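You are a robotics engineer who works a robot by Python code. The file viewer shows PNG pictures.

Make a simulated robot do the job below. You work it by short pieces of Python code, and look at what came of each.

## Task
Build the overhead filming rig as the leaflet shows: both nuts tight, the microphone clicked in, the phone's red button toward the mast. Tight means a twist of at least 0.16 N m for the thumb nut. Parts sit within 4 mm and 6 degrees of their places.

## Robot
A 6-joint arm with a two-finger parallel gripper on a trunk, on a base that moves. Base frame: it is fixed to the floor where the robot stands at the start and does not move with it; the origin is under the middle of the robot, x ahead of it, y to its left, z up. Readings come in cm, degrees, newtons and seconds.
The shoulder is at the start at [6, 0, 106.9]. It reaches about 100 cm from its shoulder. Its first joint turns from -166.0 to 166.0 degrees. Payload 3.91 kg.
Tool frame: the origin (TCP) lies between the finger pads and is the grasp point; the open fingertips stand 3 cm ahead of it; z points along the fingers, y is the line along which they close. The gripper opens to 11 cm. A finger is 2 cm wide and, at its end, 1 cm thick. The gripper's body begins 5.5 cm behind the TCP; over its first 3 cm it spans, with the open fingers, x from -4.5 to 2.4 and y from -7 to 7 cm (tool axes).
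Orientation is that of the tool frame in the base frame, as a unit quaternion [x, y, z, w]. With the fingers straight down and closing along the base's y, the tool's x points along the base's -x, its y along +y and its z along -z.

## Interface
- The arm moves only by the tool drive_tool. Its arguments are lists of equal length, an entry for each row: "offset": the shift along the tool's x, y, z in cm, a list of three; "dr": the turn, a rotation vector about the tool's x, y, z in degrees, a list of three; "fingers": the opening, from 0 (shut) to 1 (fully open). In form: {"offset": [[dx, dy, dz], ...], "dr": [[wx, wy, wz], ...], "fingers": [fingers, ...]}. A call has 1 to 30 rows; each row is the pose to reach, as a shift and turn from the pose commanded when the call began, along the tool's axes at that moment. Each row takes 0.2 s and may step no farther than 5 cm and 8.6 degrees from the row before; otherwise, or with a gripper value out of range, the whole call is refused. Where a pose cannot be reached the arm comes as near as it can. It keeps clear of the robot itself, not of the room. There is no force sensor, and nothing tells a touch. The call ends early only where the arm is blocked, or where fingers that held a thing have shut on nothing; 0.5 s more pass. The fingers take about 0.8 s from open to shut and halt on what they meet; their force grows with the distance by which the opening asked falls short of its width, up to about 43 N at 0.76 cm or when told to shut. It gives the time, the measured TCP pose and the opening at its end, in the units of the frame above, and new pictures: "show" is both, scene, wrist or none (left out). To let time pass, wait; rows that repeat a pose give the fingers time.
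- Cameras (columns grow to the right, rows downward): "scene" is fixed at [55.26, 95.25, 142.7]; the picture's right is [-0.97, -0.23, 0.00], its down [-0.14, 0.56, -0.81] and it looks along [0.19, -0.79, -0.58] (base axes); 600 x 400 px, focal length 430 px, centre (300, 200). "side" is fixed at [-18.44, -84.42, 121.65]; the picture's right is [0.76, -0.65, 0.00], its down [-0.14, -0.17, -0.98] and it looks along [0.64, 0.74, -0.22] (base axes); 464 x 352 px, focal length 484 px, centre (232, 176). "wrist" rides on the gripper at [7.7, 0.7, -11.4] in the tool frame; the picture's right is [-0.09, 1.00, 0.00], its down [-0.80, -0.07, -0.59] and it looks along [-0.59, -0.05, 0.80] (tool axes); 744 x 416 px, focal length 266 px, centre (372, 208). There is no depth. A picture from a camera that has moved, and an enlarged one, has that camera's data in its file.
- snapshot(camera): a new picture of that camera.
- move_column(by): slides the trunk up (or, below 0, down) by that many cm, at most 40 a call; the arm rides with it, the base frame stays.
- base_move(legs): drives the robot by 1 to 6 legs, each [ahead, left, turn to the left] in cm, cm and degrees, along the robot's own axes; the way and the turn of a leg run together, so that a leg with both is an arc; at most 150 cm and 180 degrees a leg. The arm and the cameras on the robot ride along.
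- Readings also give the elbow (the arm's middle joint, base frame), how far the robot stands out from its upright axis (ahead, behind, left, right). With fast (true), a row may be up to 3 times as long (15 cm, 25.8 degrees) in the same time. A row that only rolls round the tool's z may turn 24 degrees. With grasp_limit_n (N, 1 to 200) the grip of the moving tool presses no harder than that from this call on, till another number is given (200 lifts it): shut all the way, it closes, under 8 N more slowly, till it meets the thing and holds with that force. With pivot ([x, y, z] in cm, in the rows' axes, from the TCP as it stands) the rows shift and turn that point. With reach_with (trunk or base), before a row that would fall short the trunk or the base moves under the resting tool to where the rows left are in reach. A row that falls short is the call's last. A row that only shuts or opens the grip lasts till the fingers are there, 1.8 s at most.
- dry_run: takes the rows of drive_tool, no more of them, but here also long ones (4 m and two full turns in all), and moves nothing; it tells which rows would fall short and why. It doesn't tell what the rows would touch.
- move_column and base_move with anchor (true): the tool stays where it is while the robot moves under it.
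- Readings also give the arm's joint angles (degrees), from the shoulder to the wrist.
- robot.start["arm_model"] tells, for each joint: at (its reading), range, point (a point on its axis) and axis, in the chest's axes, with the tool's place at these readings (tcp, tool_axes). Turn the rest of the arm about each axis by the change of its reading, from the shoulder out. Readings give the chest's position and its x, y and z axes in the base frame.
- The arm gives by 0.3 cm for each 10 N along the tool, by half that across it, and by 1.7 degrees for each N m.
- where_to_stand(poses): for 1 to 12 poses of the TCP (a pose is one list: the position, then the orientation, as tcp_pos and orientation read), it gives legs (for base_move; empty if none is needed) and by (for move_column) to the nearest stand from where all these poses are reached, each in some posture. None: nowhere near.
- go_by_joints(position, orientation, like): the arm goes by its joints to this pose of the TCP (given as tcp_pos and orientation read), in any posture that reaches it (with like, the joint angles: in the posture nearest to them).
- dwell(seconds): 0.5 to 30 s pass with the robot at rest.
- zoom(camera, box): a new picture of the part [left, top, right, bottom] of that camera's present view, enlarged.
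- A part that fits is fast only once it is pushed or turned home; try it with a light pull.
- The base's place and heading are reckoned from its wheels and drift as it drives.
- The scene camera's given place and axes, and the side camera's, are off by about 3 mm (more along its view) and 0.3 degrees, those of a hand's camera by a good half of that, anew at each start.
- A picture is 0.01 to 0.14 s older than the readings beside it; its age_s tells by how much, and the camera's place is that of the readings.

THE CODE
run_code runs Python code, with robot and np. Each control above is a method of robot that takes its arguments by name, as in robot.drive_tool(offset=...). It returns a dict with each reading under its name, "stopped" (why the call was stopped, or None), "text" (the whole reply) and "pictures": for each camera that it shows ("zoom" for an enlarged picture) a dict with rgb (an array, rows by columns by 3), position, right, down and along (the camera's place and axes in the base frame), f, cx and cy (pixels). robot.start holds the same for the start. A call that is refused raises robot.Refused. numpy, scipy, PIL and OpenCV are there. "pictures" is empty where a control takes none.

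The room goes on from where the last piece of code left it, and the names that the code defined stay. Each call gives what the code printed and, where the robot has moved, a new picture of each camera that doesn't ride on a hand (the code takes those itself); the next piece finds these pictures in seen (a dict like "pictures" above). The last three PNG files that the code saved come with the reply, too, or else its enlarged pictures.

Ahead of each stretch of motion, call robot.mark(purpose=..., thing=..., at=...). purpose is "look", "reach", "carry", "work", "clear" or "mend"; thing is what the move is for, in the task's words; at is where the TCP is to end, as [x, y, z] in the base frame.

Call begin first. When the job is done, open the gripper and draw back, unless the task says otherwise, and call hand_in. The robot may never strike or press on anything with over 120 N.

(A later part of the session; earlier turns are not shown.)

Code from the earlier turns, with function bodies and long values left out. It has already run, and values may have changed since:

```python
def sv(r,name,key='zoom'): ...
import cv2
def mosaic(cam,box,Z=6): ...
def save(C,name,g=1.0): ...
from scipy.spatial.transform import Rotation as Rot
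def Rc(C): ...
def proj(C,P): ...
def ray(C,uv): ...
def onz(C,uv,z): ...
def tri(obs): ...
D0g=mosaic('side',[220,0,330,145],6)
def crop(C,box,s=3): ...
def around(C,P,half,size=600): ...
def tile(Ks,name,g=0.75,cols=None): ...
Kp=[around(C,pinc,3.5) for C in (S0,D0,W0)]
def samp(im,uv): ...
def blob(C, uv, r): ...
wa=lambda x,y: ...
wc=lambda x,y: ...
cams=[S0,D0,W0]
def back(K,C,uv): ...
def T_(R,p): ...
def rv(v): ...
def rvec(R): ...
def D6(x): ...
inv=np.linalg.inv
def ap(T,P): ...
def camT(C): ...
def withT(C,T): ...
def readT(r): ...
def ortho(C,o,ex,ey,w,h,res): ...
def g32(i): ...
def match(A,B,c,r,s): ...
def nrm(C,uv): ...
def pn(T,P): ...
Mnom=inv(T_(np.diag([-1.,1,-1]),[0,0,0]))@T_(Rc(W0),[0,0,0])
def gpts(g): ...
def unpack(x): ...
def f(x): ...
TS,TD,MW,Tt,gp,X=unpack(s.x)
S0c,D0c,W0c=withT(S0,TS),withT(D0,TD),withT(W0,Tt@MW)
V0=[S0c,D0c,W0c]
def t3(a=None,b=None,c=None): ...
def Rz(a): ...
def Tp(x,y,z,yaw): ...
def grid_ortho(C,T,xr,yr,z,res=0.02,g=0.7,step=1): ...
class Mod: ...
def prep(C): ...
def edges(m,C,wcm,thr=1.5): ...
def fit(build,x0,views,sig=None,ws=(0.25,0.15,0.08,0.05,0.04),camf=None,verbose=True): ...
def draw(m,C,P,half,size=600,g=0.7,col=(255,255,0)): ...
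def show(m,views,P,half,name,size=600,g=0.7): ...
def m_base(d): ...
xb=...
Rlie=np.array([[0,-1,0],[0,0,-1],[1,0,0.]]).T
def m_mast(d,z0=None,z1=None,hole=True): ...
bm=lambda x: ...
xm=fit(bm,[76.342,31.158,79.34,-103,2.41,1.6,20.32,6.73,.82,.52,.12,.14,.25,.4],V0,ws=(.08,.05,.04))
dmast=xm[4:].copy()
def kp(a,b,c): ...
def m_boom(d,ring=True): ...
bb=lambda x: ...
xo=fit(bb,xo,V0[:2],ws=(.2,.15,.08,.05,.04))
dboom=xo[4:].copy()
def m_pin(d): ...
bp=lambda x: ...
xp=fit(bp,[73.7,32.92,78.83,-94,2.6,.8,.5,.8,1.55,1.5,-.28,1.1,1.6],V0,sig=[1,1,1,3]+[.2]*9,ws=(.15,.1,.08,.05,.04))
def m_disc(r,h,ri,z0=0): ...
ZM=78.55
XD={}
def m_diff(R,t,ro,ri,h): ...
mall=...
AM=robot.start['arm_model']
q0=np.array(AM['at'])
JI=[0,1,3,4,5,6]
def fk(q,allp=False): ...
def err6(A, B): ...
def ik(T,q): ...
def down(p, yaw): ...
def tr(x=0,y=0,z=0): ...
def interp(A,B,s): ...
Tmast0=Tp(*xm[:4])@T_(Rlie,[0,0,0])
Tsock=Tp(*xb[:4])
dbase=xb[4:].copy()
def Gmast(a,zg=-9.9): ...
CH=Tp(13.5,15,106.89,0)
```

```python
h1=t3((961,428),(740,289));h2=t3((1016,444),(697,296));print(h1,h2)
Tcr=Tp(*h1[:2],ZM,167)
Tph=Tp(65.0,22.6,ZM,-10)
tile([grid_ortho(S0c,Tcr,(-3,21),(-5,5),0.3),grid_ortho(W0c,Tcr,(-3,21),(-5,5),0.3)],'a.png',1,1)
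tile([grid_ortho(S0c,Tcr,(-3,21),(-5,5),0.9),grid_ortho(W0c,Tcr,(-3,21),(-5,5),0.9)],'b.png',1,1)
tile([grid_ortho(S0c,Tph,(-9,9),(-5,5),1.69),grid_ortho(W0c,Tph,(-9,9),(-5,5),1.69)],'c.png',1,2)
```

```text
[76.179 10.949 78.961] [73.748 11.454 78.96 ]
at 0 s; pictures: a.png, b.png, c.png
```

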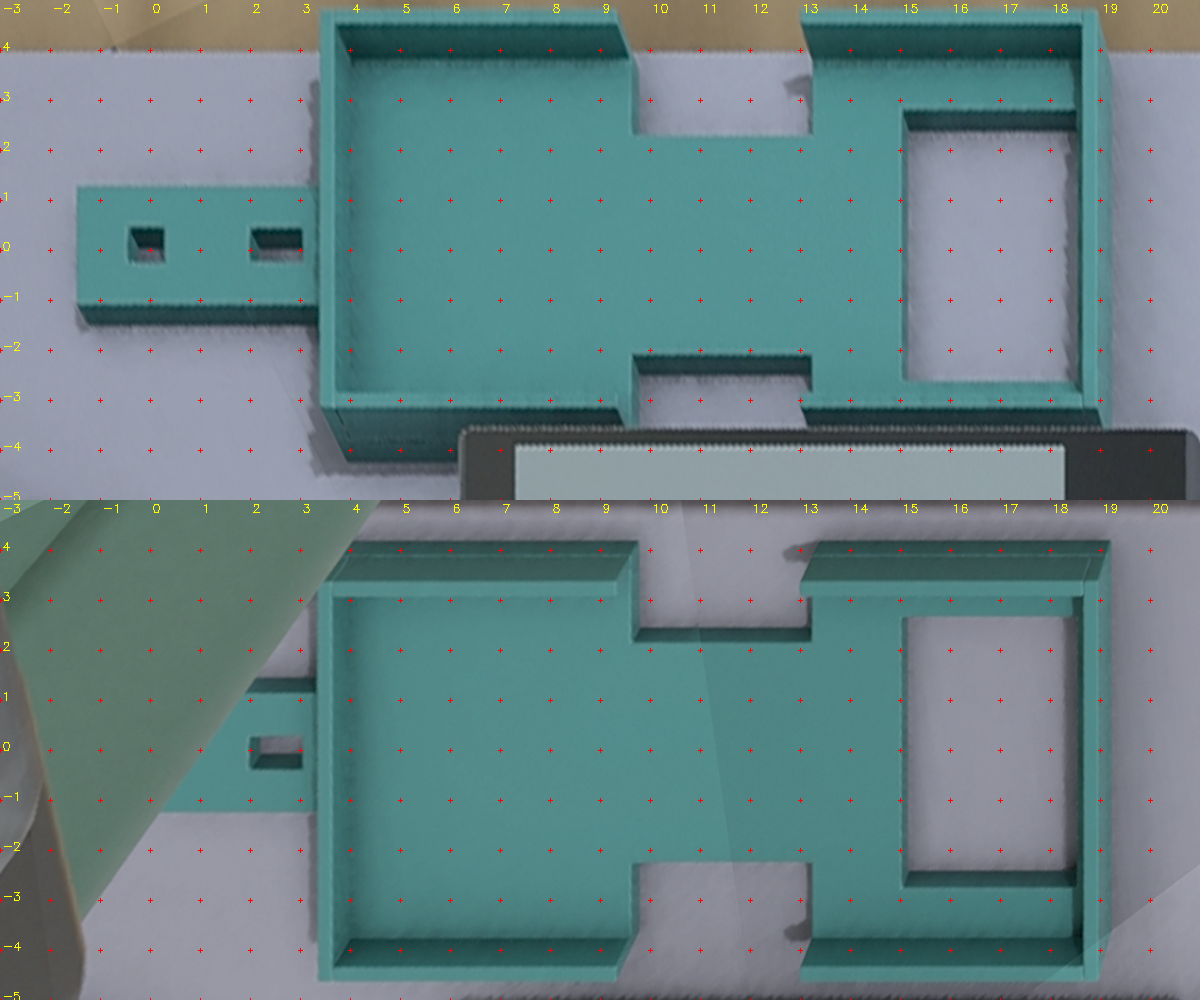

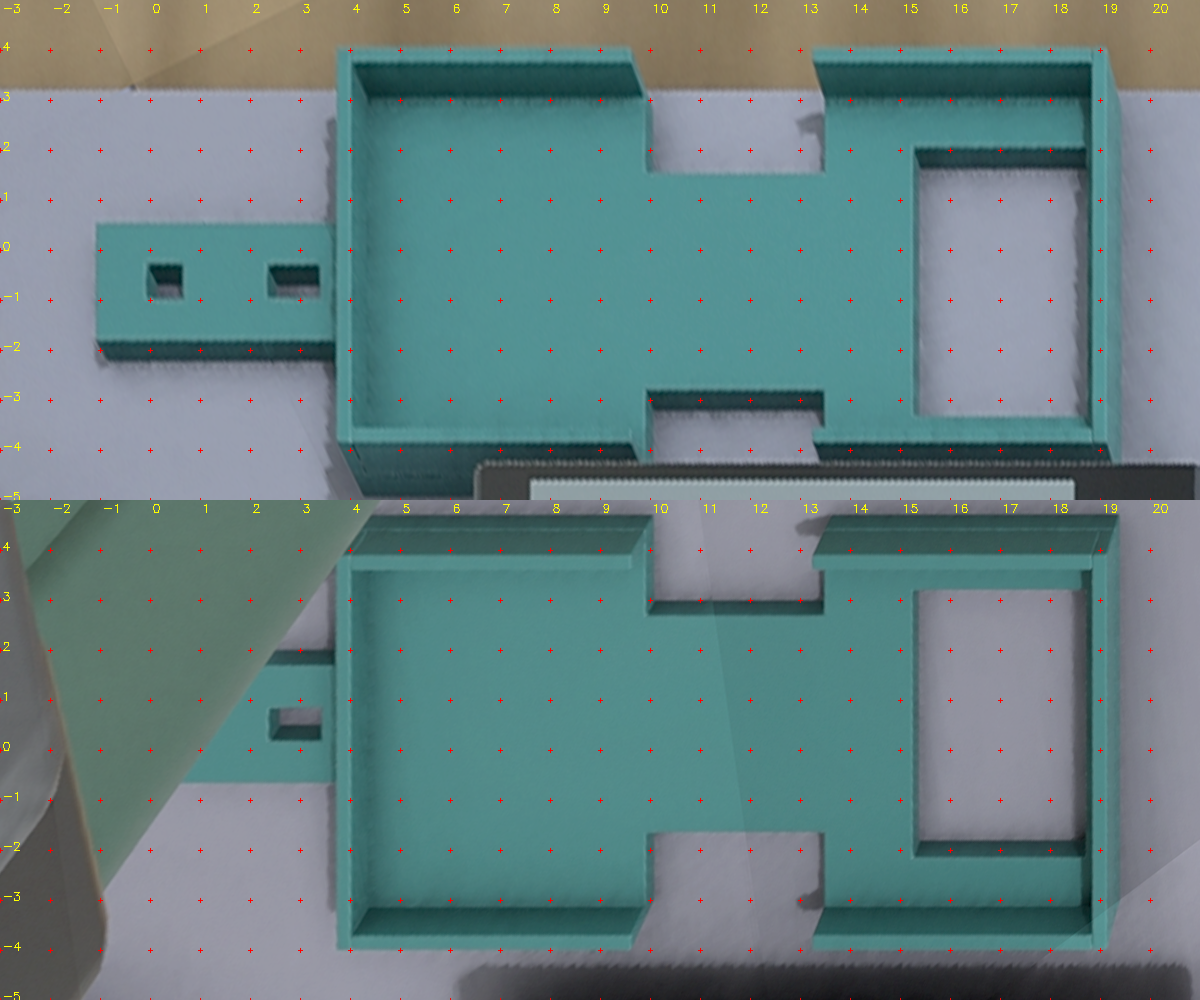

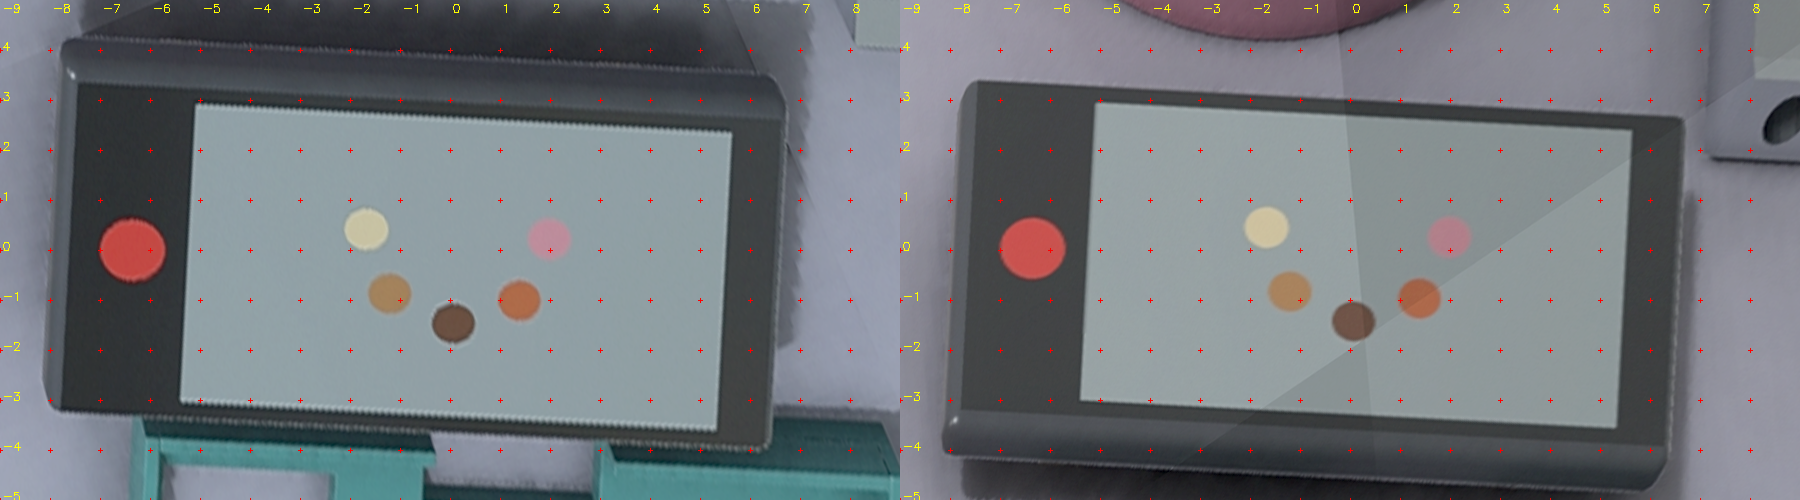

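```python
def m_crad(d):
    t,h,x0,x1,n0,n1,W,wl,nw,w0,w1,ww,tx,tw=d
    m=Mod();m.box([tx,-tw,0],[x0,tw,t],(10,6,0),skip=('+x',));m.rect([0,0,t],[.35,0,0],[0,.35,0],4);m.rect([2.55,0,t],[.52,0,0],[0,.32,0],4)
    m.obox([x0,-W,0],[n0,W,t]);m.box([n0,-nw,0],[n1,nw,t],(8,0,0));m.obox([n1,-W,0],[w0,W,t])
    for s_ in(1,-1):
        y=sorted([s_*W,s_*(W-wl)])
        for a,b in((x0,n0),(n1,x1)):
            m.box([a,y[0],0],[b,y[1],h],(12,0,0),skip=('-z',));m.seg([a,s_*W,0],[b,s_*W,0],[0,s_,0],[0,s_,0],10)
        m.seg([n0,s_*nw,t],[n0,s_*(W-wl),t],[0,0,1],[1,0,0],4);m.seg([n1,s_*nw,t],[n1,s_*(W-wl),t],[0,0,1],[-1,0,0],4)
    m.box([x0,-W,0],[x0+wl,W,h],(0,14,0),skip=('-z',));m.box([x1-wl,-W,0],[x1,W,h],(0,14,0),skip=('-z',));m.seg([x1,-W,0],[x1,W,0],[1,0,0],[1,0,0],12)
    m.rect([(w0+w1)/2,0,t],[(w1-w0)/2,0,0],[0,ww,0],8)
    return m
bc=lambda x:m_crad(x[4:]).at(Tp(*x[:4]))
def m_phone(d):
    # origin: top face centre; x from the red button to the far end
    L,W,sx,sl,sw,rx=d
    m=Mod();m.obox([-L/2,-W/2,-.9],[L/2,W/2,0]);m.rect([sx,0,0],[sl/2,0,0],[0,sw/2,0],24);m.circ([rx,0,0],.63,'flat',20)
    r=.25
    for z in(-r,-.9+r):
        for s_ in(1,-1):
            for R in(r,-r):
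                m.seg([-L/2,s_*(W/2-r),z],[L/2,s_*(W/2-r),z],[0,0,0],[0,0,0],16,R=R);m.seg([s_*(L/2-r),-W/2,z],[s_*(L/2-r),W/2,z],[0,0,0],[0,0,0],10,R=R)
    m.occ=[];m.obox([-L/2+.06,-W/2+.06,-.84],[L/2-.06,W/2-.06,-.06])
    return m
bph=lambda x:m_phone(x[4:]).at(Tp(*x[:4]))
xph=fit(bph,[*ap(Tph,[-.62,-.28,1.7]),-13,14.4,7.1,.68,10.75,6,-5.75],V0,ws=(.15,.1,.05,.04));print('phone',xph)
xc=fit(lambda x:bc(x)+bph(xph).solids(),[76.18,10.95,ZM,167,.4,1.05,3.8,19.2,9.8,13.3,3.9,.3,2.2,15.1,18.6,2.7,-1.4,1.2],V0,ws=(.12,.08,.05,.04));print('cradle',xc)
def m_mic(d):
    rh,rb,z1,z2,z0=d
    m=Mod();m.rod([0,0],rh,z1,z2,14);m.rod([0,0],rb,0,z0,12);m.ocyl([0,0],rh,z1,z2);m.ocyl([0,0],rb,0,z1);m.circ([0,0,0],rb,'bot',24);return m
pm=t3((800,352),(882.5,247.5));print(pm,t3((797,240),(885,134)))
bmi=lambda x:m_mic([x[3],x[4],3.0,5.0,2.0]).at(Tp(*x[:3],0))
xmi=fit(bmi,[*pm,1.5,.9],V0[:2],ws=(.2,.1,.05,.04));print('mic',xmi)
tile([draw(bc(xc)+bph(xph),C,[66,17,79],13) for C in V0]+[draw(bmi(xmi),C,xmi[:3]+[0,0,2],5) for C in V0[:2]],'a.png',1,3)
```

```text
fit n/med [(205, 0.18), (196, 0.27), (190, 0.18)]
phone [ 64.332  22.427  80.259 -13.015  14.489   6.922   0.74   10.744   5.968  -5.735]
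  fit n/med [(301, 0.21), (287, 0.41), (285, 0.23)]
cradle [ 76.176  10.942  78.566 167.04    0.35    0.949   3.772  19.163   9.822  13.275   3.944   0.296   2.192  15.059  18.572   2.706  -1.433   1.19 ]
[83.771  8.695 80.074] [83.686  8.727 85.8  ]
  fit n/med [(63, 0.27), (63, 0.53)]
mic [83.776  8.703 79.953  1.51   0.88 ]
at 0 s; pictures: a.png
```

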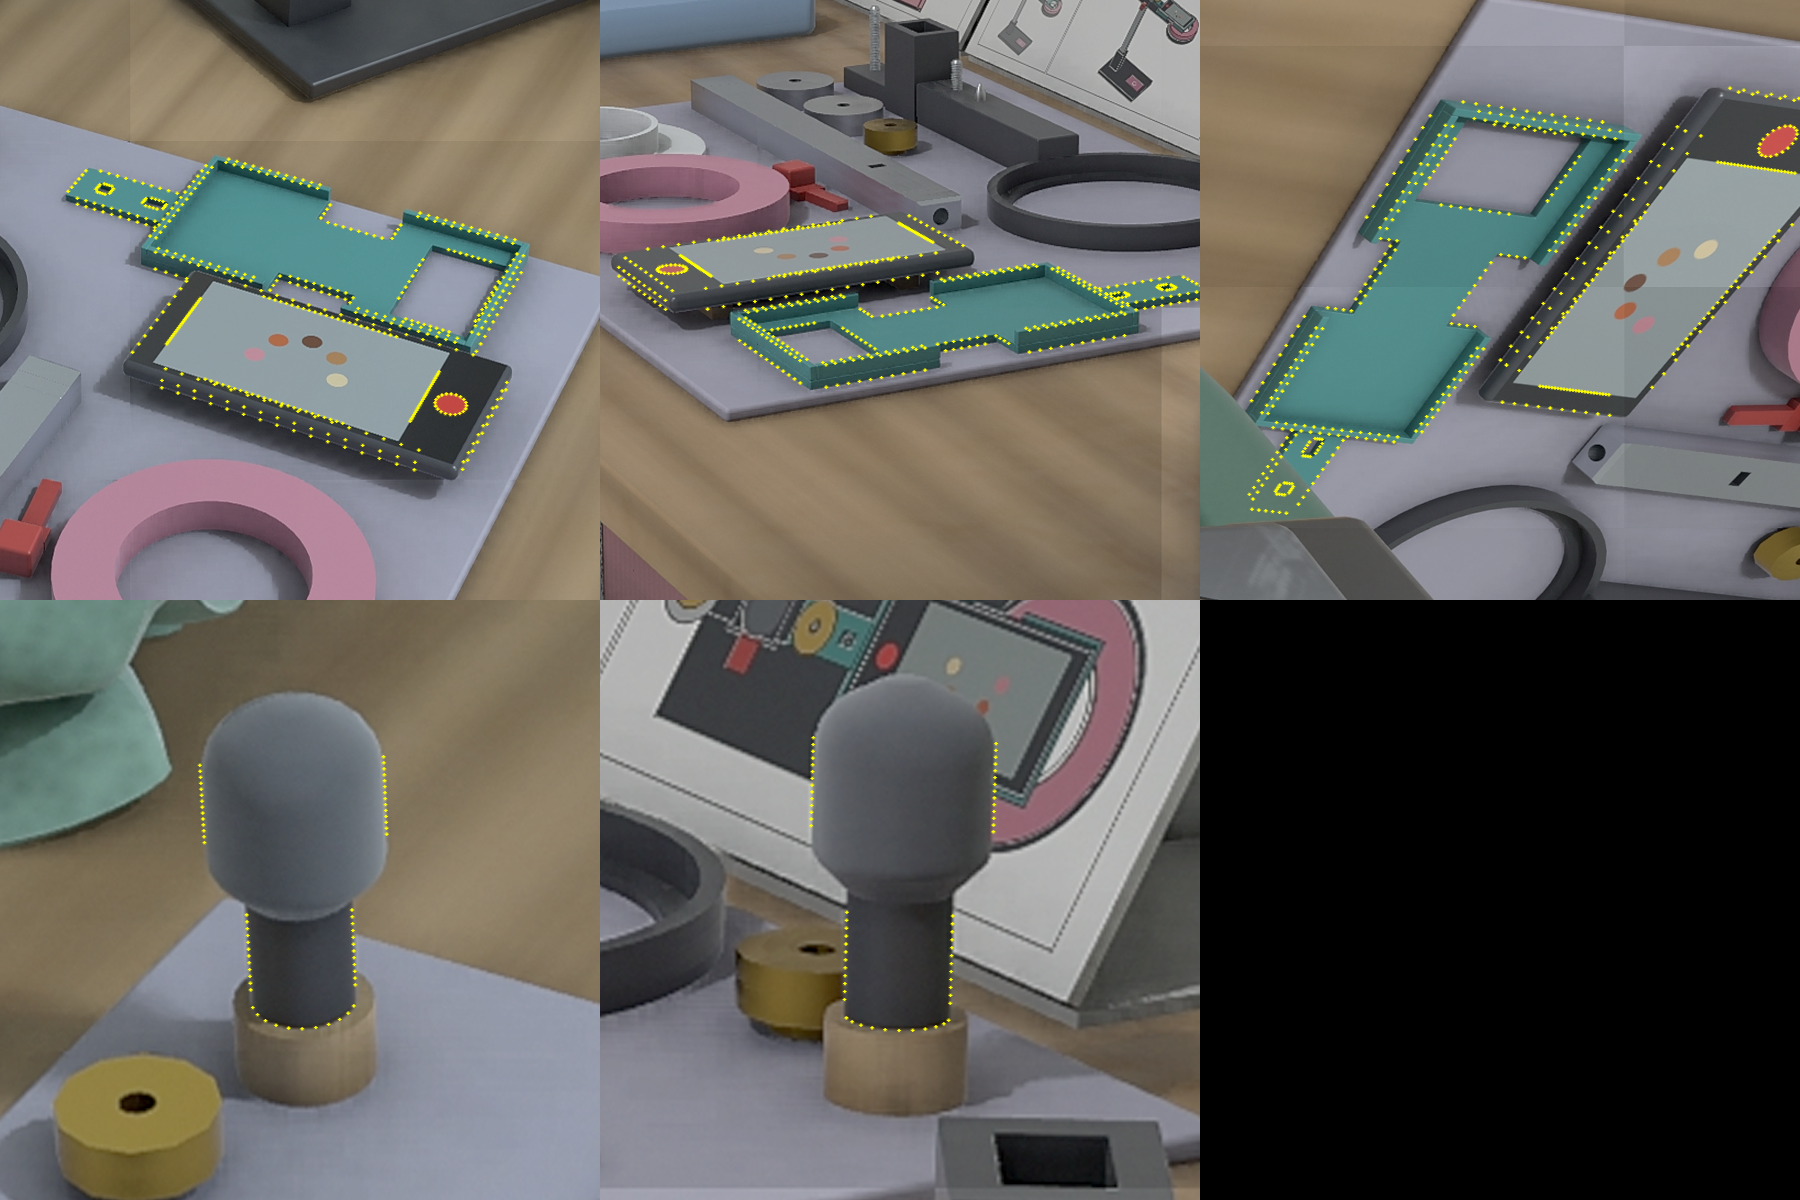

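```python
PARTS={'base':(m_base(dbase),Tsock),'mast':(m_mast(dmast),Tmast0),'pin':(m_pin(xp[4:]),Tp(*xp[:4])),'boom':(m_boom(dboom),Tp(*xo[:4])),
 'diff':(m_diff(*XD['diff'][2:]),Tp(*XD['diff'][:2],ZM,0)),'cradle':(m_crad(xc[4:]),Tp(*xc[:4])),'phone':(m_phone(xph[4:]),Tp(*xph[:4])),'mic':(m_mic([1.5,.88,3,5,2]),Tp(*xmi[:3],0))}
for k in ['w1','w2','nutA','nutB','pink']: PARTS[k]=(m_disc(*XD[k][2:],z0=.35*(k[0]=='n')),Tp(*XD[k][:2],ZM,0))
def world(ex=(),only=None):
    m=Mod()
    for k,(a,T) in PARTS.items():
        if k not in ex and (only is None or k in only): m=m+a.at(T)
    return m
def m_grip(w):
    m=Mod();h=w/2
    for s_ in(1,-1):
        for (xw,t,z0,z1) in((1.08,1.1,0.6,3.08),(1.3,1.7,-4.4,0.7),(1.45,1.9,-5.5,-4.3)):
            y=sorted([s_*(h-.05),s_*(h+t)]);m.obox([-xw,y[0],z0],[xw,y[1],z1])
    m.obox([-2.45,-5.7,-7.6],[2.45,5.7,-5.35]);m.obox([-2.6,-5.7,-10.5],[2.6,5.7,-7.5]);m.ocyl([0,0],3.8,-24,-10.4)
    return m
LOG=[]
def wrist(Z=3,box=(0,0,744,270)): return mosaic('wrist',list(box),Z)
def pnp(W,Tg,w,ex=(),only=None,ws=(.3,.2,.1,.05,.03),sg=(.5,.5),extra=None):
    prep(W);m0=world(ex,only)
    def build(x):
        m=m0+m_grip(w).at(Tg@D6(x))
        return m+extra.solids().at(Tg@D6(x)) if extra is not None else m
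    x=fit(build,np.zeros(6),[W],sig=[sg[0]]*3+[sg[1]]*3,ws=ws,camf=lambda x:[withT(W,Tg@D6(x)@MW)])
    pnp.m=build(x);pnp.C=withT(W,Tg@D6(x)@MW)
    return Tg@D6(x)
def overlay(m,C,name,g=.75,s=1.0):
    im=(255*(C['rgb']/255.)**g).astype(np.uint8).copy();p,_=m.pts(C['position']);v=m.vis(C['position'])&((p-C['position'])@C['along']>1)
    if s!=1: im=cv2.resize(im,None,fx=s,fy=s,interpolation=cv2.INTER_AREA)
    for u in proj(C,p[v])*s:
        if np.abs(u).max()<1e4: cv2.circle(im,(int((u[0]-.5)*16),int((u[1]-.5)*16)),16,(255,255,0),-1,cv2.LINE_AA,4)
    save(im,name)
Gm=Gmast(25);Tgm=Tmast0@Gm
robot.mark(purpose='reach',thing='mast',at=Tgm[:3,3].round(1).tolist())
r=robot.base_move(legs=[[13.5,14,0]]);print(r['text'])
W1=wrist(4);T1r=camT(W1)@inv(Mnom);print(err6(readT(r),T1r))
T1=pnp(W1,T1r,11,ws=(.8,.6,.4,.3,.2,.1,.05,.04));print(err6(T1r,T1),fit.sd)
overlay(pnp.m,pnp.C,'a.png',s=.6)
```

```text
time_s: 1.9
tcp_pos: [56.85, -10.59, 113.05]
orientation: [0.001, 1.0, 0.001, -0.001]
width: 11.0
joint angles: [25.6, 21.7, 0.0, 84.8, 0.0, 73.6, -25.6]
elbow: [29.55, 9.68, 148.81]
trunk travel left (down, up): [-48.4, 5.6]
robot x, y, heading: [13.42, 14.62, 0.1]
stands out: [51.1, 28.0, 28.0, 32.1]
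chest position: [13.63, 14.41, 106.78]
chest axes: [[1.0, 0.0008, -0.0008], [-0.0008, 1.0, 0.0006], [0.0008, -0.0006, 1.0]]
[-0.143  0.015  0.144 -0.097 -0.001  0.13 ]
  fit n/med [(1981, 0.36)]
[ 0.02  -0.214 -0.119  0.045 -0.077 -0.003] [0.01  0.006 0.01  0.011 0.014 0.005]
at 2 s; pictures: scene, side, a.png
```

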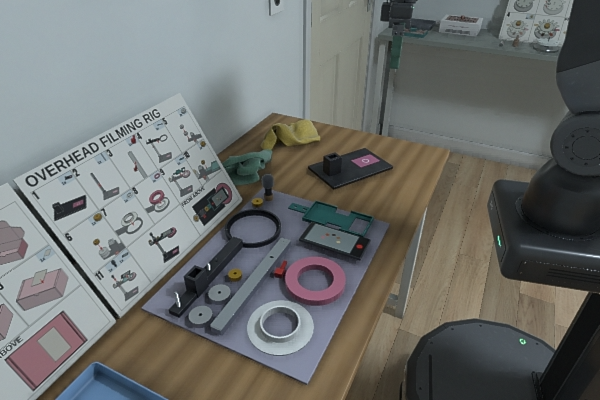

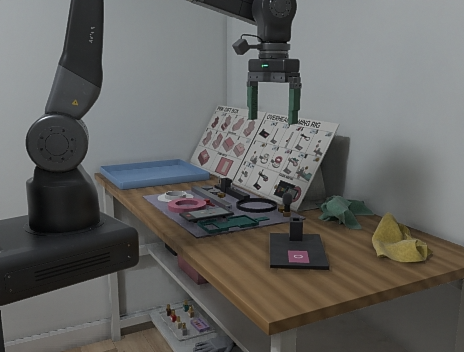

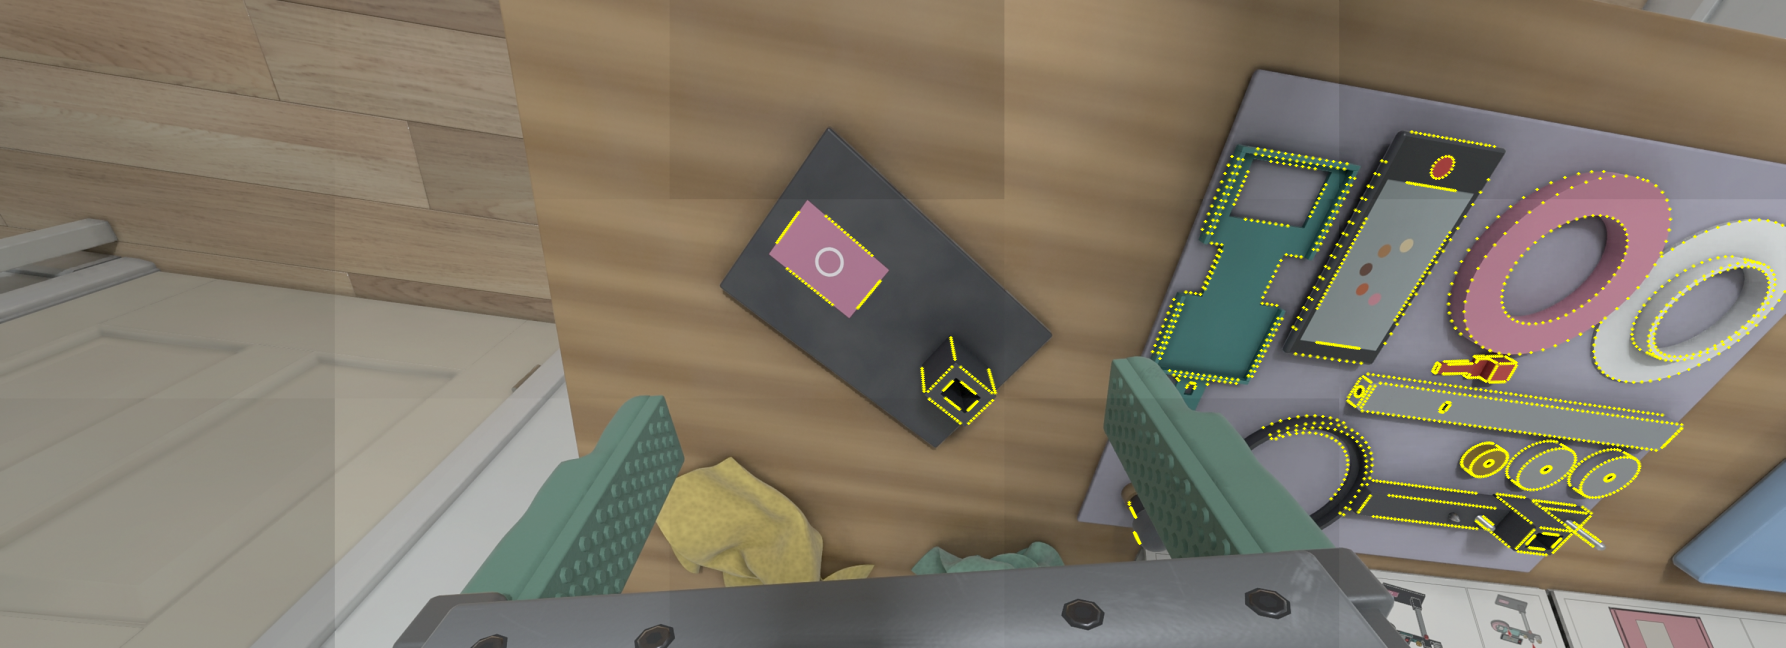

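```python
class St: pass
st=St();st.Tc=T1.copy();st.g=11.0;st.r=r
def plan(wps,win=0.6,T0=None,g0=None):
    """wps: (pose, cm/s, deg/s, opening or None); a smooth run of 0.2 s rows through them"""
    dt=0.01;A=st.Tc if T0 is None else T0;g=st.g if g0 is None else g0
    dur=[];B0=A
    for B,v,w,_ in wps:
        e=err6(B0,B);dur.append(max(np.linalg.norm(e[:3])/v,np.linalg.norm(e[3:])/w,0.02));B0=B
    n=int(np.ceil((sum(dur)+win)/0.2-0.25));n=max(n,1);k=max(n*0.2-win,0.02)/sum(dur)
    Z=[];Gs=[];qp=Rot.from_matrix(A[:3,:3]).as_quat();z0=np.concatenate([A[:3,3],qp])
    for (B,v,w,gg),d in zip(wps,dur):
        g=g if gg is None else gg;m=max(1,int(round(d*k/dt)))
        for s in np.arange(1,m+1)/m:
            T=interp(A,B,s);q=Rot.from_matrix(T[:3,:3]).as_quat();q*=np.sign(q@qp);qp=q;Z.append(np.concatenate([T[:3,3],q]));Gs.append(g)
        A=B
    nw=int(round(win/dt));Z=np.array([z0]*nw+Z+[Z[-1]]*(nw+30));h=np.hanning(nw+3)[1:-1]**0.5;h/=h.sum()
    Zs=np.stack([np.convolve(Z[:,i],h,'valid') for i in range(7)],1)
    out=[];gs=[]
    for i in range(1,n+1):
        z=Zs[i*20-1];out.append(T_(Rot.from_quat(z[3:]).as_matrix(),z[:3]));gs.append(Gs[int(np.clip(i*20-10-nw//2,0,len(Gs)-1))])
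    out[-1]=wps[-1][0];gs[-1]=g
    return out,gs
def rows(Ts,gs):
    Rr=[inv(st.Tc)@T for T in Ts]
    return dict(offset=[T[:3,3].round(4).tolist() for T in Rr],dr=[rvec(T[:3,:3]).round(4).tolist() for T in Rr],fingers=[float(np.clip(g/11,0,1)) for g in gs])
def drive(Ts,gs,quiet=False,**kw):
    r=robot.drive_tool(**rows(Ts,gs),**kw);st.r=r;st.Tprev=st.Tc;st.Tc=Ts[-1].copy();st.g=gs[-1]
    LOG.append((st.Tc.copy(),{k:v for k,v in r.items() if k!='pictures'}))
    if not quiet: print('t %.1f rows %d w %.2f'%(r['time_s'],len(Ts),r['width']),'read-cmd',err6(st.Tc,readT(r)).round(2),'q',r['joint angles'],r['trunk travel left (down, up)'])
    if r['stopped']: print(r['text']); raise RuntimeError('stopped')
    return r
def go(wps,win=0.6,**kw):
    Ts,gs=plan(wps,win);assert len(Ts)<=30,len(Ts)
    return drive(Ts,gs,**kw)
def dry(wps,win=0.6):
    Ts,gs=plan(wps,win);P=[st.Tc]+Ts;E=np.array([err6(a,b) for a,b in zip(P[:-1],P[1:])])
    print(len(Ts),'rows; max step',np.linalg.norm(E[:,:3],axis=1).max().round(2),np.linalg.norm(E[:,3:],axis=1).max().round(2),robot.dry_run(**rows(Ts,gs))['text']);return Ts
def grip(g,n=1,**kw): return drive([st.Tc]*n,[g]*n,**kw)
V,Wd=22,39
pre=Tgm@tr(z=-4.5)
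wp=[(tr(z=4)@pre@tr(z=-3),V,Wd,3.8),(pre,14,Wd,None)]
dry(wp);go(wp)
W2=wrist(3);T2=pnp(W2,st.Tc,3.8);print(err6(st.Tc,T2),fit.sd,err6(camT(W2)@inv(Mnom),T2))
overlay(pnp.m,pnp.C,'a.png',s=.8)
```

```text
18 rows; max step 4.43 6.4 every row is in reach
t 6.6 rows 18 w 3.80 read-cmd [ 0.01  0.26  0.01 -0.22  0.26 -0.43] q [-20.4, 59.1, 0.0, 68.3, 31.1, 42.6, -77.7] [-48.4, 5.6]
  fit n/med [(745, 0.43)]
[-0.086 -0.043  0.033 -0.181  0.162 -0.241] [0.003 0.003 0.003 0.016 0.019 0.01 ] [-0.115 -0.242 -0.15   0.103  0.025 -0.112]
at 7 s; pictures: scene, side, a.png
```

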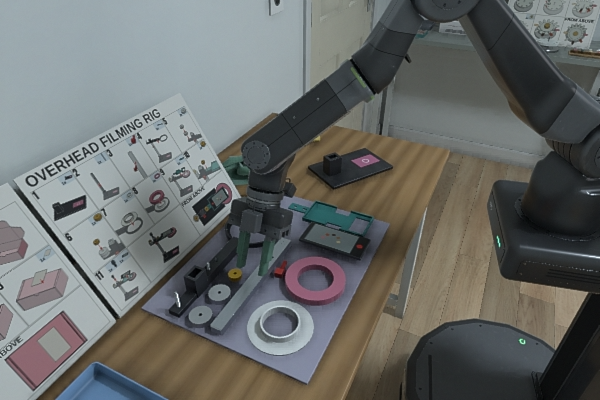

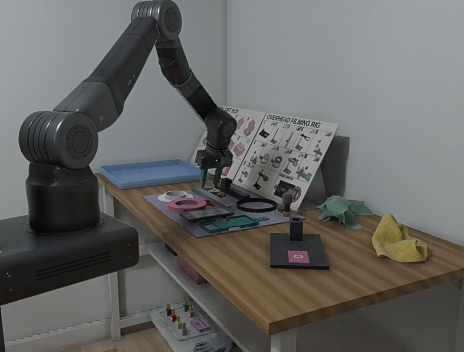

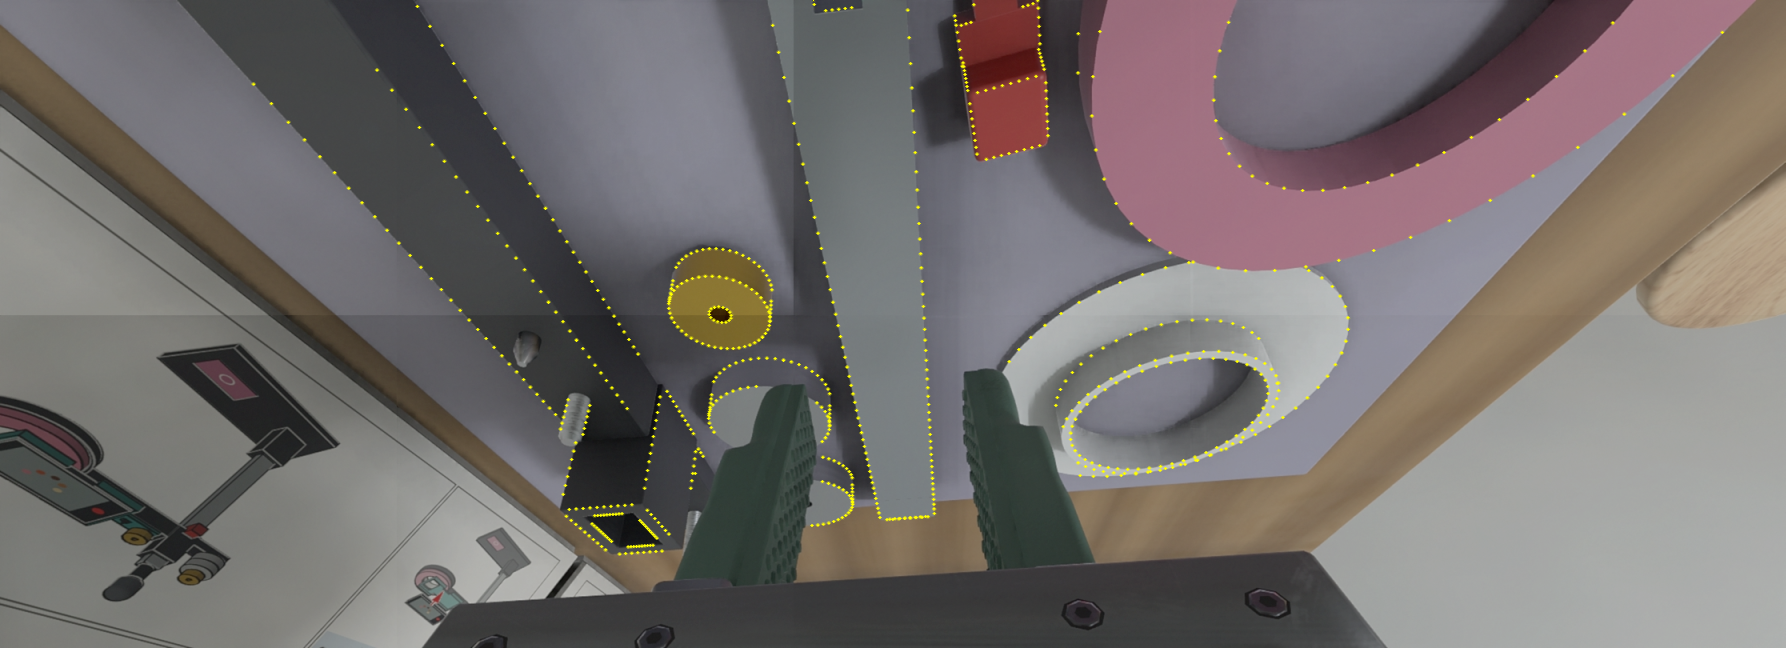

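```python
W2h=mosaic('wrist',[190,110,490,260],6)
Ct=withT(W2h,MW);im=(255*(W2h['rgb']/255.)**.6).astype(np.uint8).copy()
for sy in(1,-1):
    for p in([.977,1.984,3],[-.977,1.984,3],[1,2.9,2.5],[1,2.9,0.7],[1,3.4,0.5],[1,3.4,-2],[1,3.4,-4],[1,1.98,-2],[1,1.98,-4],[1,1.98,0]):
        u=proj(Ct,np.array(p)*[1,sy,1]);cv2.circle(im,(int(u[0]),int(u[1])),2,(255,0,0),-1)
save(im,'a.png')
C=withT(D0g,inv(Tt)@TD)
tile([grid_ortho(C,T_(np.array([[-1,0,0],[0,0,-1],[0,-1,0.]]).T,[0,y,0]),(-5,5),(-4,12),0,.02,.6) for y in (5.55,-6.9)],'b.png',1)
```

```text
at 7 s; pictures: a.png, b.png
```

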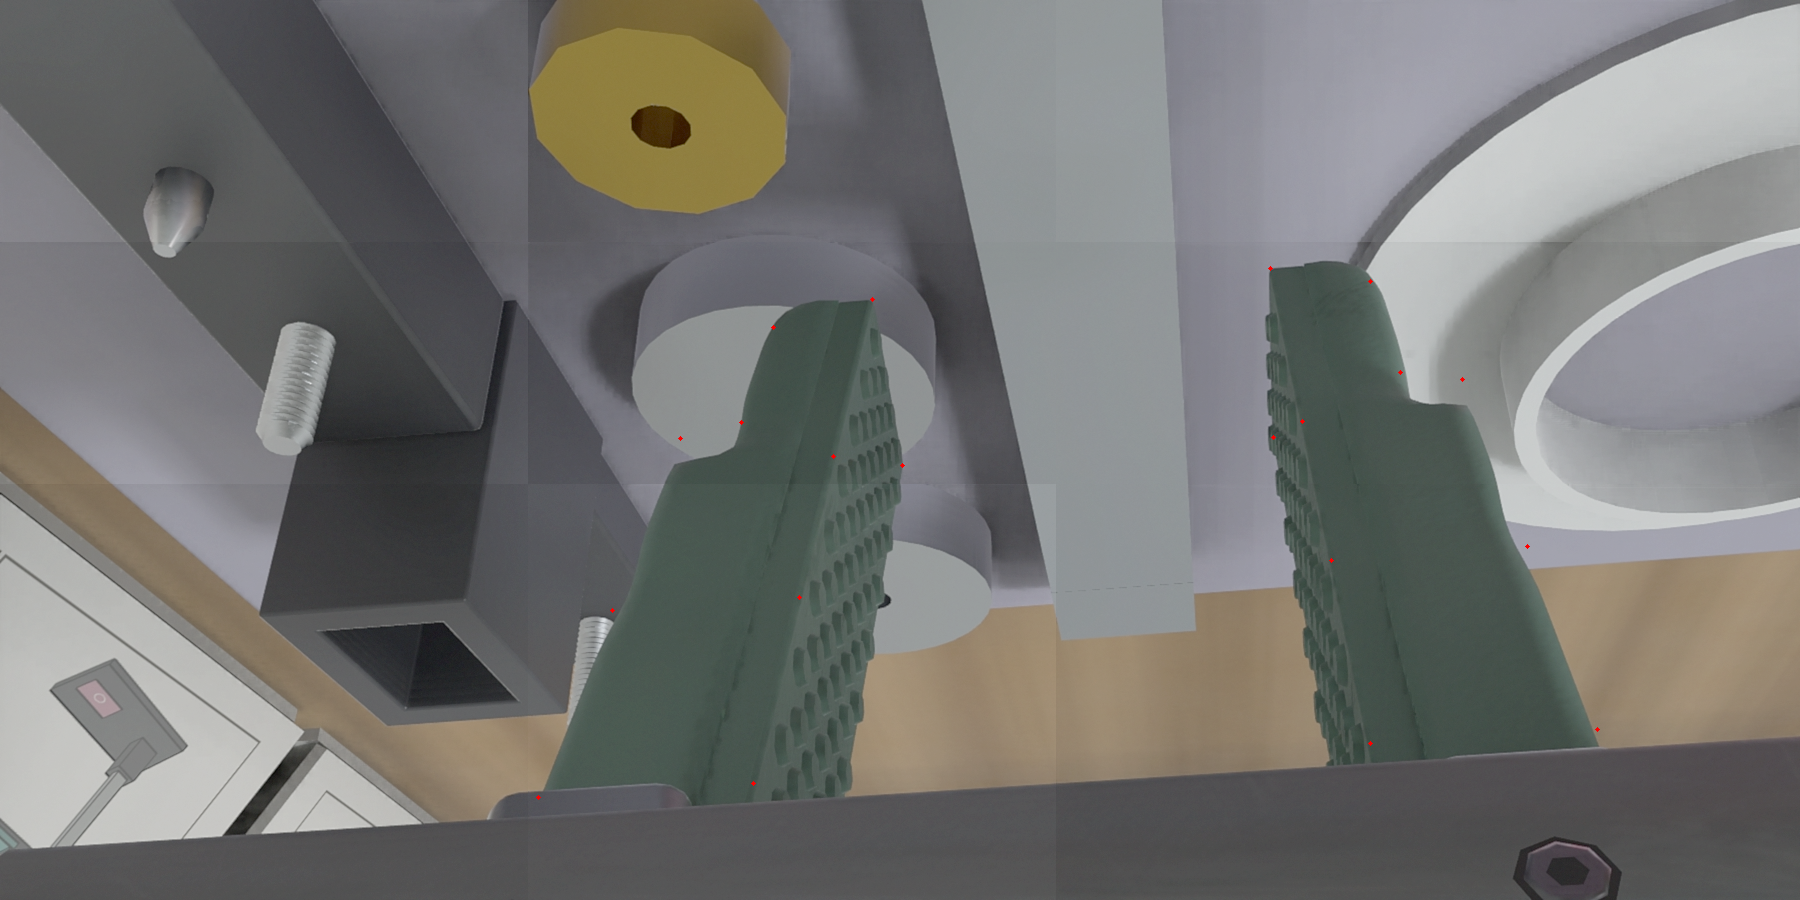

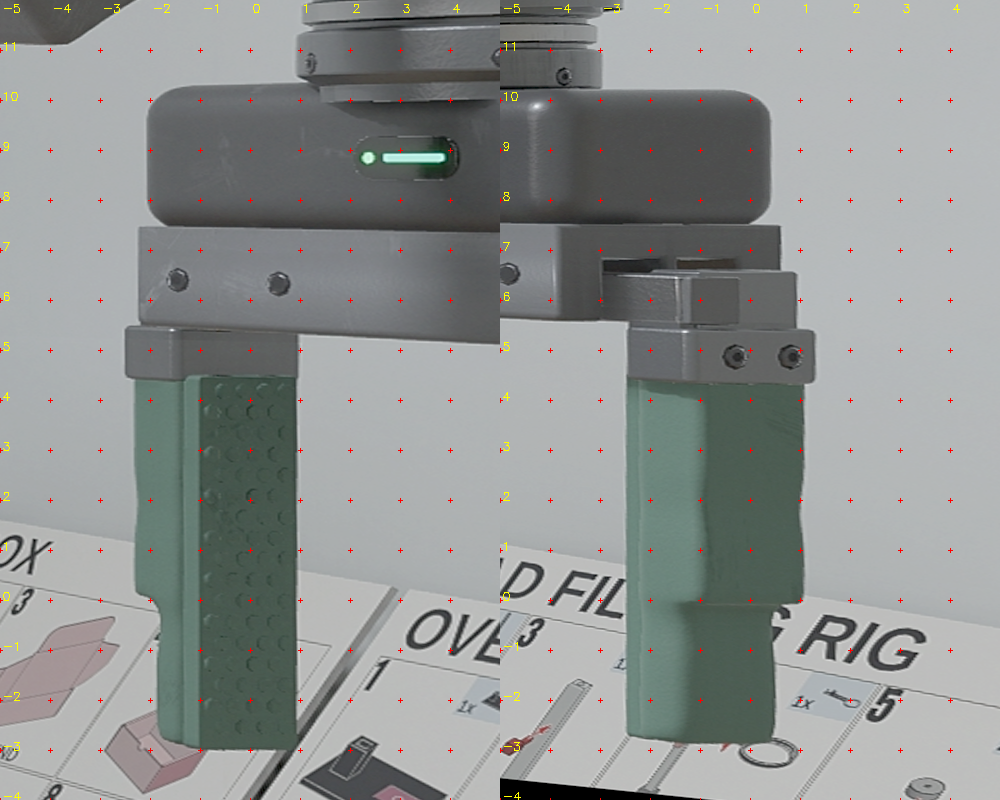

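```python
def m_grip(w):
    m=Mod();h=w/2
    for s_ in(1,-1):
        for (xw,t,z0,z1) in((1.08,1.08,-0.1,3.08),(1.08,1.58,-4.5,0.1),(1.25,1.7,-5.5,-4.35)):
            y=sorted([s_*(h-.04),s_*(h+t)]);m.obox([-xw,y[0],z0],[xw,y[1],z1])
    m.obox([-2.45,-5.7,-7.6],[2.45,5.7,-5.35]);m.obox([-2.6,-5.7,-10.5],[2.6,5.7,-7.5]);m.ocyl([0,0],3.8,-24,-10.4)
    return m
st.Tc=T2.copy()
Ts,gs=plan([(Tgm,8,20,None)]);drive(Ts+[Ts[-1]]*2,gs+[3.8,0])
W3=wrist(3);T3=pnp(W3,st.Tc,st.r['width'],ex=('mast',));print(err6(st.Tc,T3))
def held(name,views,Tg,Ttool,w,sg=(.3,1.),ws=(.2,.1,.05,.03),model=None,occ=None):
    m=model or PARTS[name][0];o=m_grip(w).at(Ttool)+(occ.solids() if occ is not None else Mod())
    x=fit(lambda x:m.at(Tg@D6(x))+o,np.zeros(6),views,sig=[sg[0]]*3+[sg[1]]*3 if len(sg)==2 else sg,ws=ws);held.m=m.at(Tg@D6(x))+o;print('  held',name,x,fit.sd);return Tg@D6(x)
Tm_=held('mast',[pnp.C],Tmast0,T3,st.r['width'])
overlay(pnp.m+held.m,pnp.C,'a.png',s=.8)
Gm=inv(Tm_)@T3
hov=Tsock@tr(z=20.3+1.0)@Gm
wp=[(tr(z=7)@T3,14,30,None),(tr(z=5)@hov,20,36,None),(hov,10,30,None)]
st.Tc=T3.copy()
Ts=dry(wp)
for T in Ts: print(ap(T@inv(Gm),[[0,0,-20.3],[0,0,6.7]]).ravel().round(1),ap(T,[7.9,.8,-11.5]).round(1))
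```

```text
t 8.7 rows 8 w 2.36 read-cmd [ 0.09  0.28  0.1   0.14 -0.04  0.35] q [-21.7, 64.2, 0.0, 65.3, 32.8, 40.4, -79.0] [-48.4, 5.6]
  fit n/med [(530, 0.56)]
[ 0.081  0.031  0.047  0.195 -0.046  0.264]
  fit n/med [(65, 0.18)]
  held mast [-0.043  0.054  0.    -0.11   0.175 -0.013] [0.013 0.036 0.3   0.221 0.039 0.998]
23 rows; max step 3.21 6.98 every row is in reach
[81.  50.9 79.6 74.9 24.6 79.5] [74.9 28.  89.2]
[81.  50.9 80.9 74.9 24.6 80.9] [74.9 28.  90.5]
[81.  50.9 83.3 74.9 24.6 83.3] [74.9 28.  93. ]
[80.7 50.2 85.4 74.9 23.8 85.9] [74.9 27.5 95.5]
[79.9 48.  86.  75.  21.5 88.4] [74.6 25.8 97.7]
[78.8 44.7 85.9 75.2 18.4 90.8] [74.3 23.6 99.6]
[77.7 41.2 85.7 75.3 15.4 93.3] [ 73.8  21.5 101.4]
[76.7 37.6 85.5 75.3 12.7 95.8] [ 73.3  19.4 103.2]
[75.7 33.9 85.4 75.3 10.1 98.2] [ 72.7  17.5 104.8]
[ 74.8  30.   85.4  75.2   7.7 100.6] [ 72.   15.6 106.3]
[ 74.   26.1  85.4  75.    5.6 103. ] [ 71.2  13.8 107.7]
[ 73.2  22.1  85.6  74.7   3.6 105.2] [ 70.4  12.  109. ]
[ 72.5  18.   85.9  74.4   1.7 107.4] [ 69.5  10.3 110.1]
[ 71.9  13.8  86.3  73.9   0.  109.4] [ 68.5   8.6 111. ]
[ 71.4   9.6  86.8  73.3  -1.5 111.3] [ 67.4   6.8 111.9]
[ 71.    5.4  87.4  72.6  -3.  113. ] [ 66.3   5.  112.6]
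[ 70.6   1.2  88.2  71.8  -4.4 114.6] [ 65.1   3.2 113.1]
[ 70.3  -2.9  89.1  71.   -5.7 115.9] [ 63.9   1.3 113.5]
[ 70.1  -5.9  89.3  70.3  -6.6 116.2] [ 63.   -0.1 113.1]
[ 70.   -6.9  88.1  70.   -6.9 115.1] [ 62.7  -0.6 111.7]
[ 70.   -6.9  86.3  70.   -6.9 113.3] [ 62.7  -0.6 110. ]
[ 70.   -6.9  85.3  70.   -6.9 112.3] [ 62.7  -0.6 109. ]
[ 70.   -6.9  85.1  70.   -6.9 112.1] [ 62.7  -0.6 108.8]
at 9 s; pictures: scene, side, a.png
```

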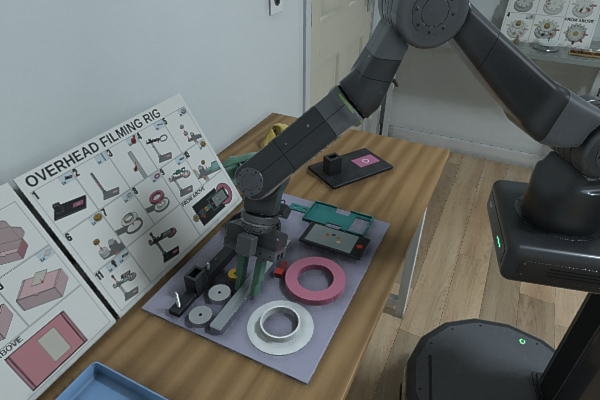

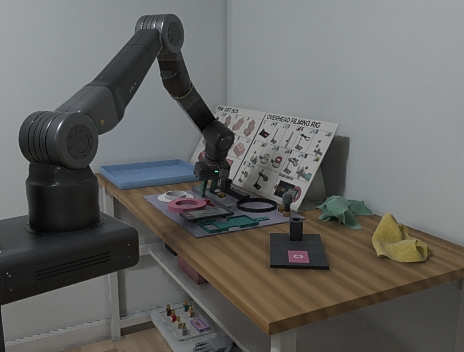

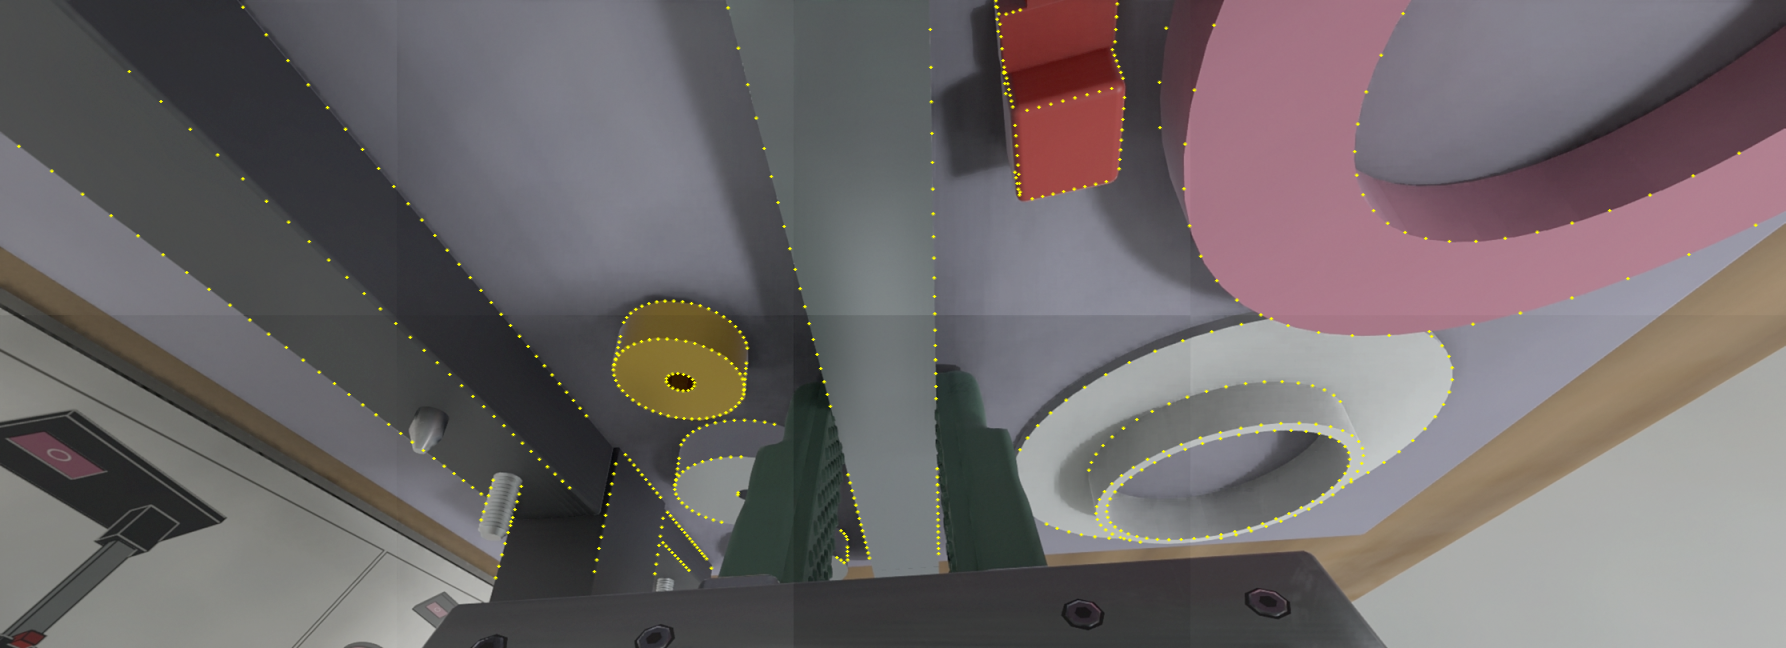

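```python
robot.mark(purpose='carry',thing='mast',at=(Tsock@tr(z=15.3)@Gm)[:3,3].round(1).tolist())
go(wp)
def fixed(Ps,pad=3):
    out=[]
    for cam,T in(('scene',TS),('side',TD)):
        C=withT(robot.start['pictures'][cam],T);H,W=C['rgb'].shape[:2];uv=proj(C,np.atleast_2d(Ps));p=pad*C['f']/110
        b=[int(max(0,uv[:,0].min()-p)),int(max(0,uv[:,1].min()-p)),int(min(W,uv[:,0].max()+p+1)),int(min(H,uv[:,1].max()+p+1))]
        out.append(withT(mosaic(cam,b,6),T))
    return out
FV=fixed(ap(Tsock,[[0,0,-6],[0,0,29],[16,0,-5]]),5)
W4=wrist(3);T4=pnp(W4,st.Tc,2.36,only=('base','mic','nutB','cradle','phone')) if 0 else st.Tc
Tm_=held('mast',FV,st.Tc@inv(Gm),st.Tc,2.36,ws=(.4,.3,.2,.1,.05,.04));mm=held.m
Tb_=held('base',FV,Tsock,st.Tc,2.36,ws=(.1,.05,.04))
E=inv(Tsock)@Tm_@tr(z=-20.295);print('bottom in socket frame',E[:3,3],rvec(E[:3,:3]))
tile([draw(mm+held.m,C,ap(Tsock,[0,0,z]),h) for z,h in((0.5,3.5),(14,16)) for C in FV],'a.png',1,2)
overlay(mm,withT(W4,st.Tc@MW),'b.png',s=.6)
```

```text
t 14.2 rows 23 w 2.30 read-cmd [-0.03  0.37 -0.1   0.07  0.   -0.08] q [18.5, 45.6, 0.0, 118.6, -148.3, 51.1, -9.5] [-48.4, 5.6]
  fit n/med [(239, 0.42), (262, 0.55)]
  held mast [ 0.009 -0.191 -0.136 -0.046 -0.124  0.242] [0.005 0.004 0.005 0.019 0.029 0.135]
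  fit n/med [(175, 0.25), (172, 0.3)]
  held base [-0.001 -0.005 -0.     0.099  0.    -0.017] [0.005 0.005 0.005 0.125 0.03  0.055]
bottom in socket frame [ 0.053 -0.207  0.869] [-0.046 -0.124  0.242]
at 14 s; pictures: scene, side, a.png, b.png
```

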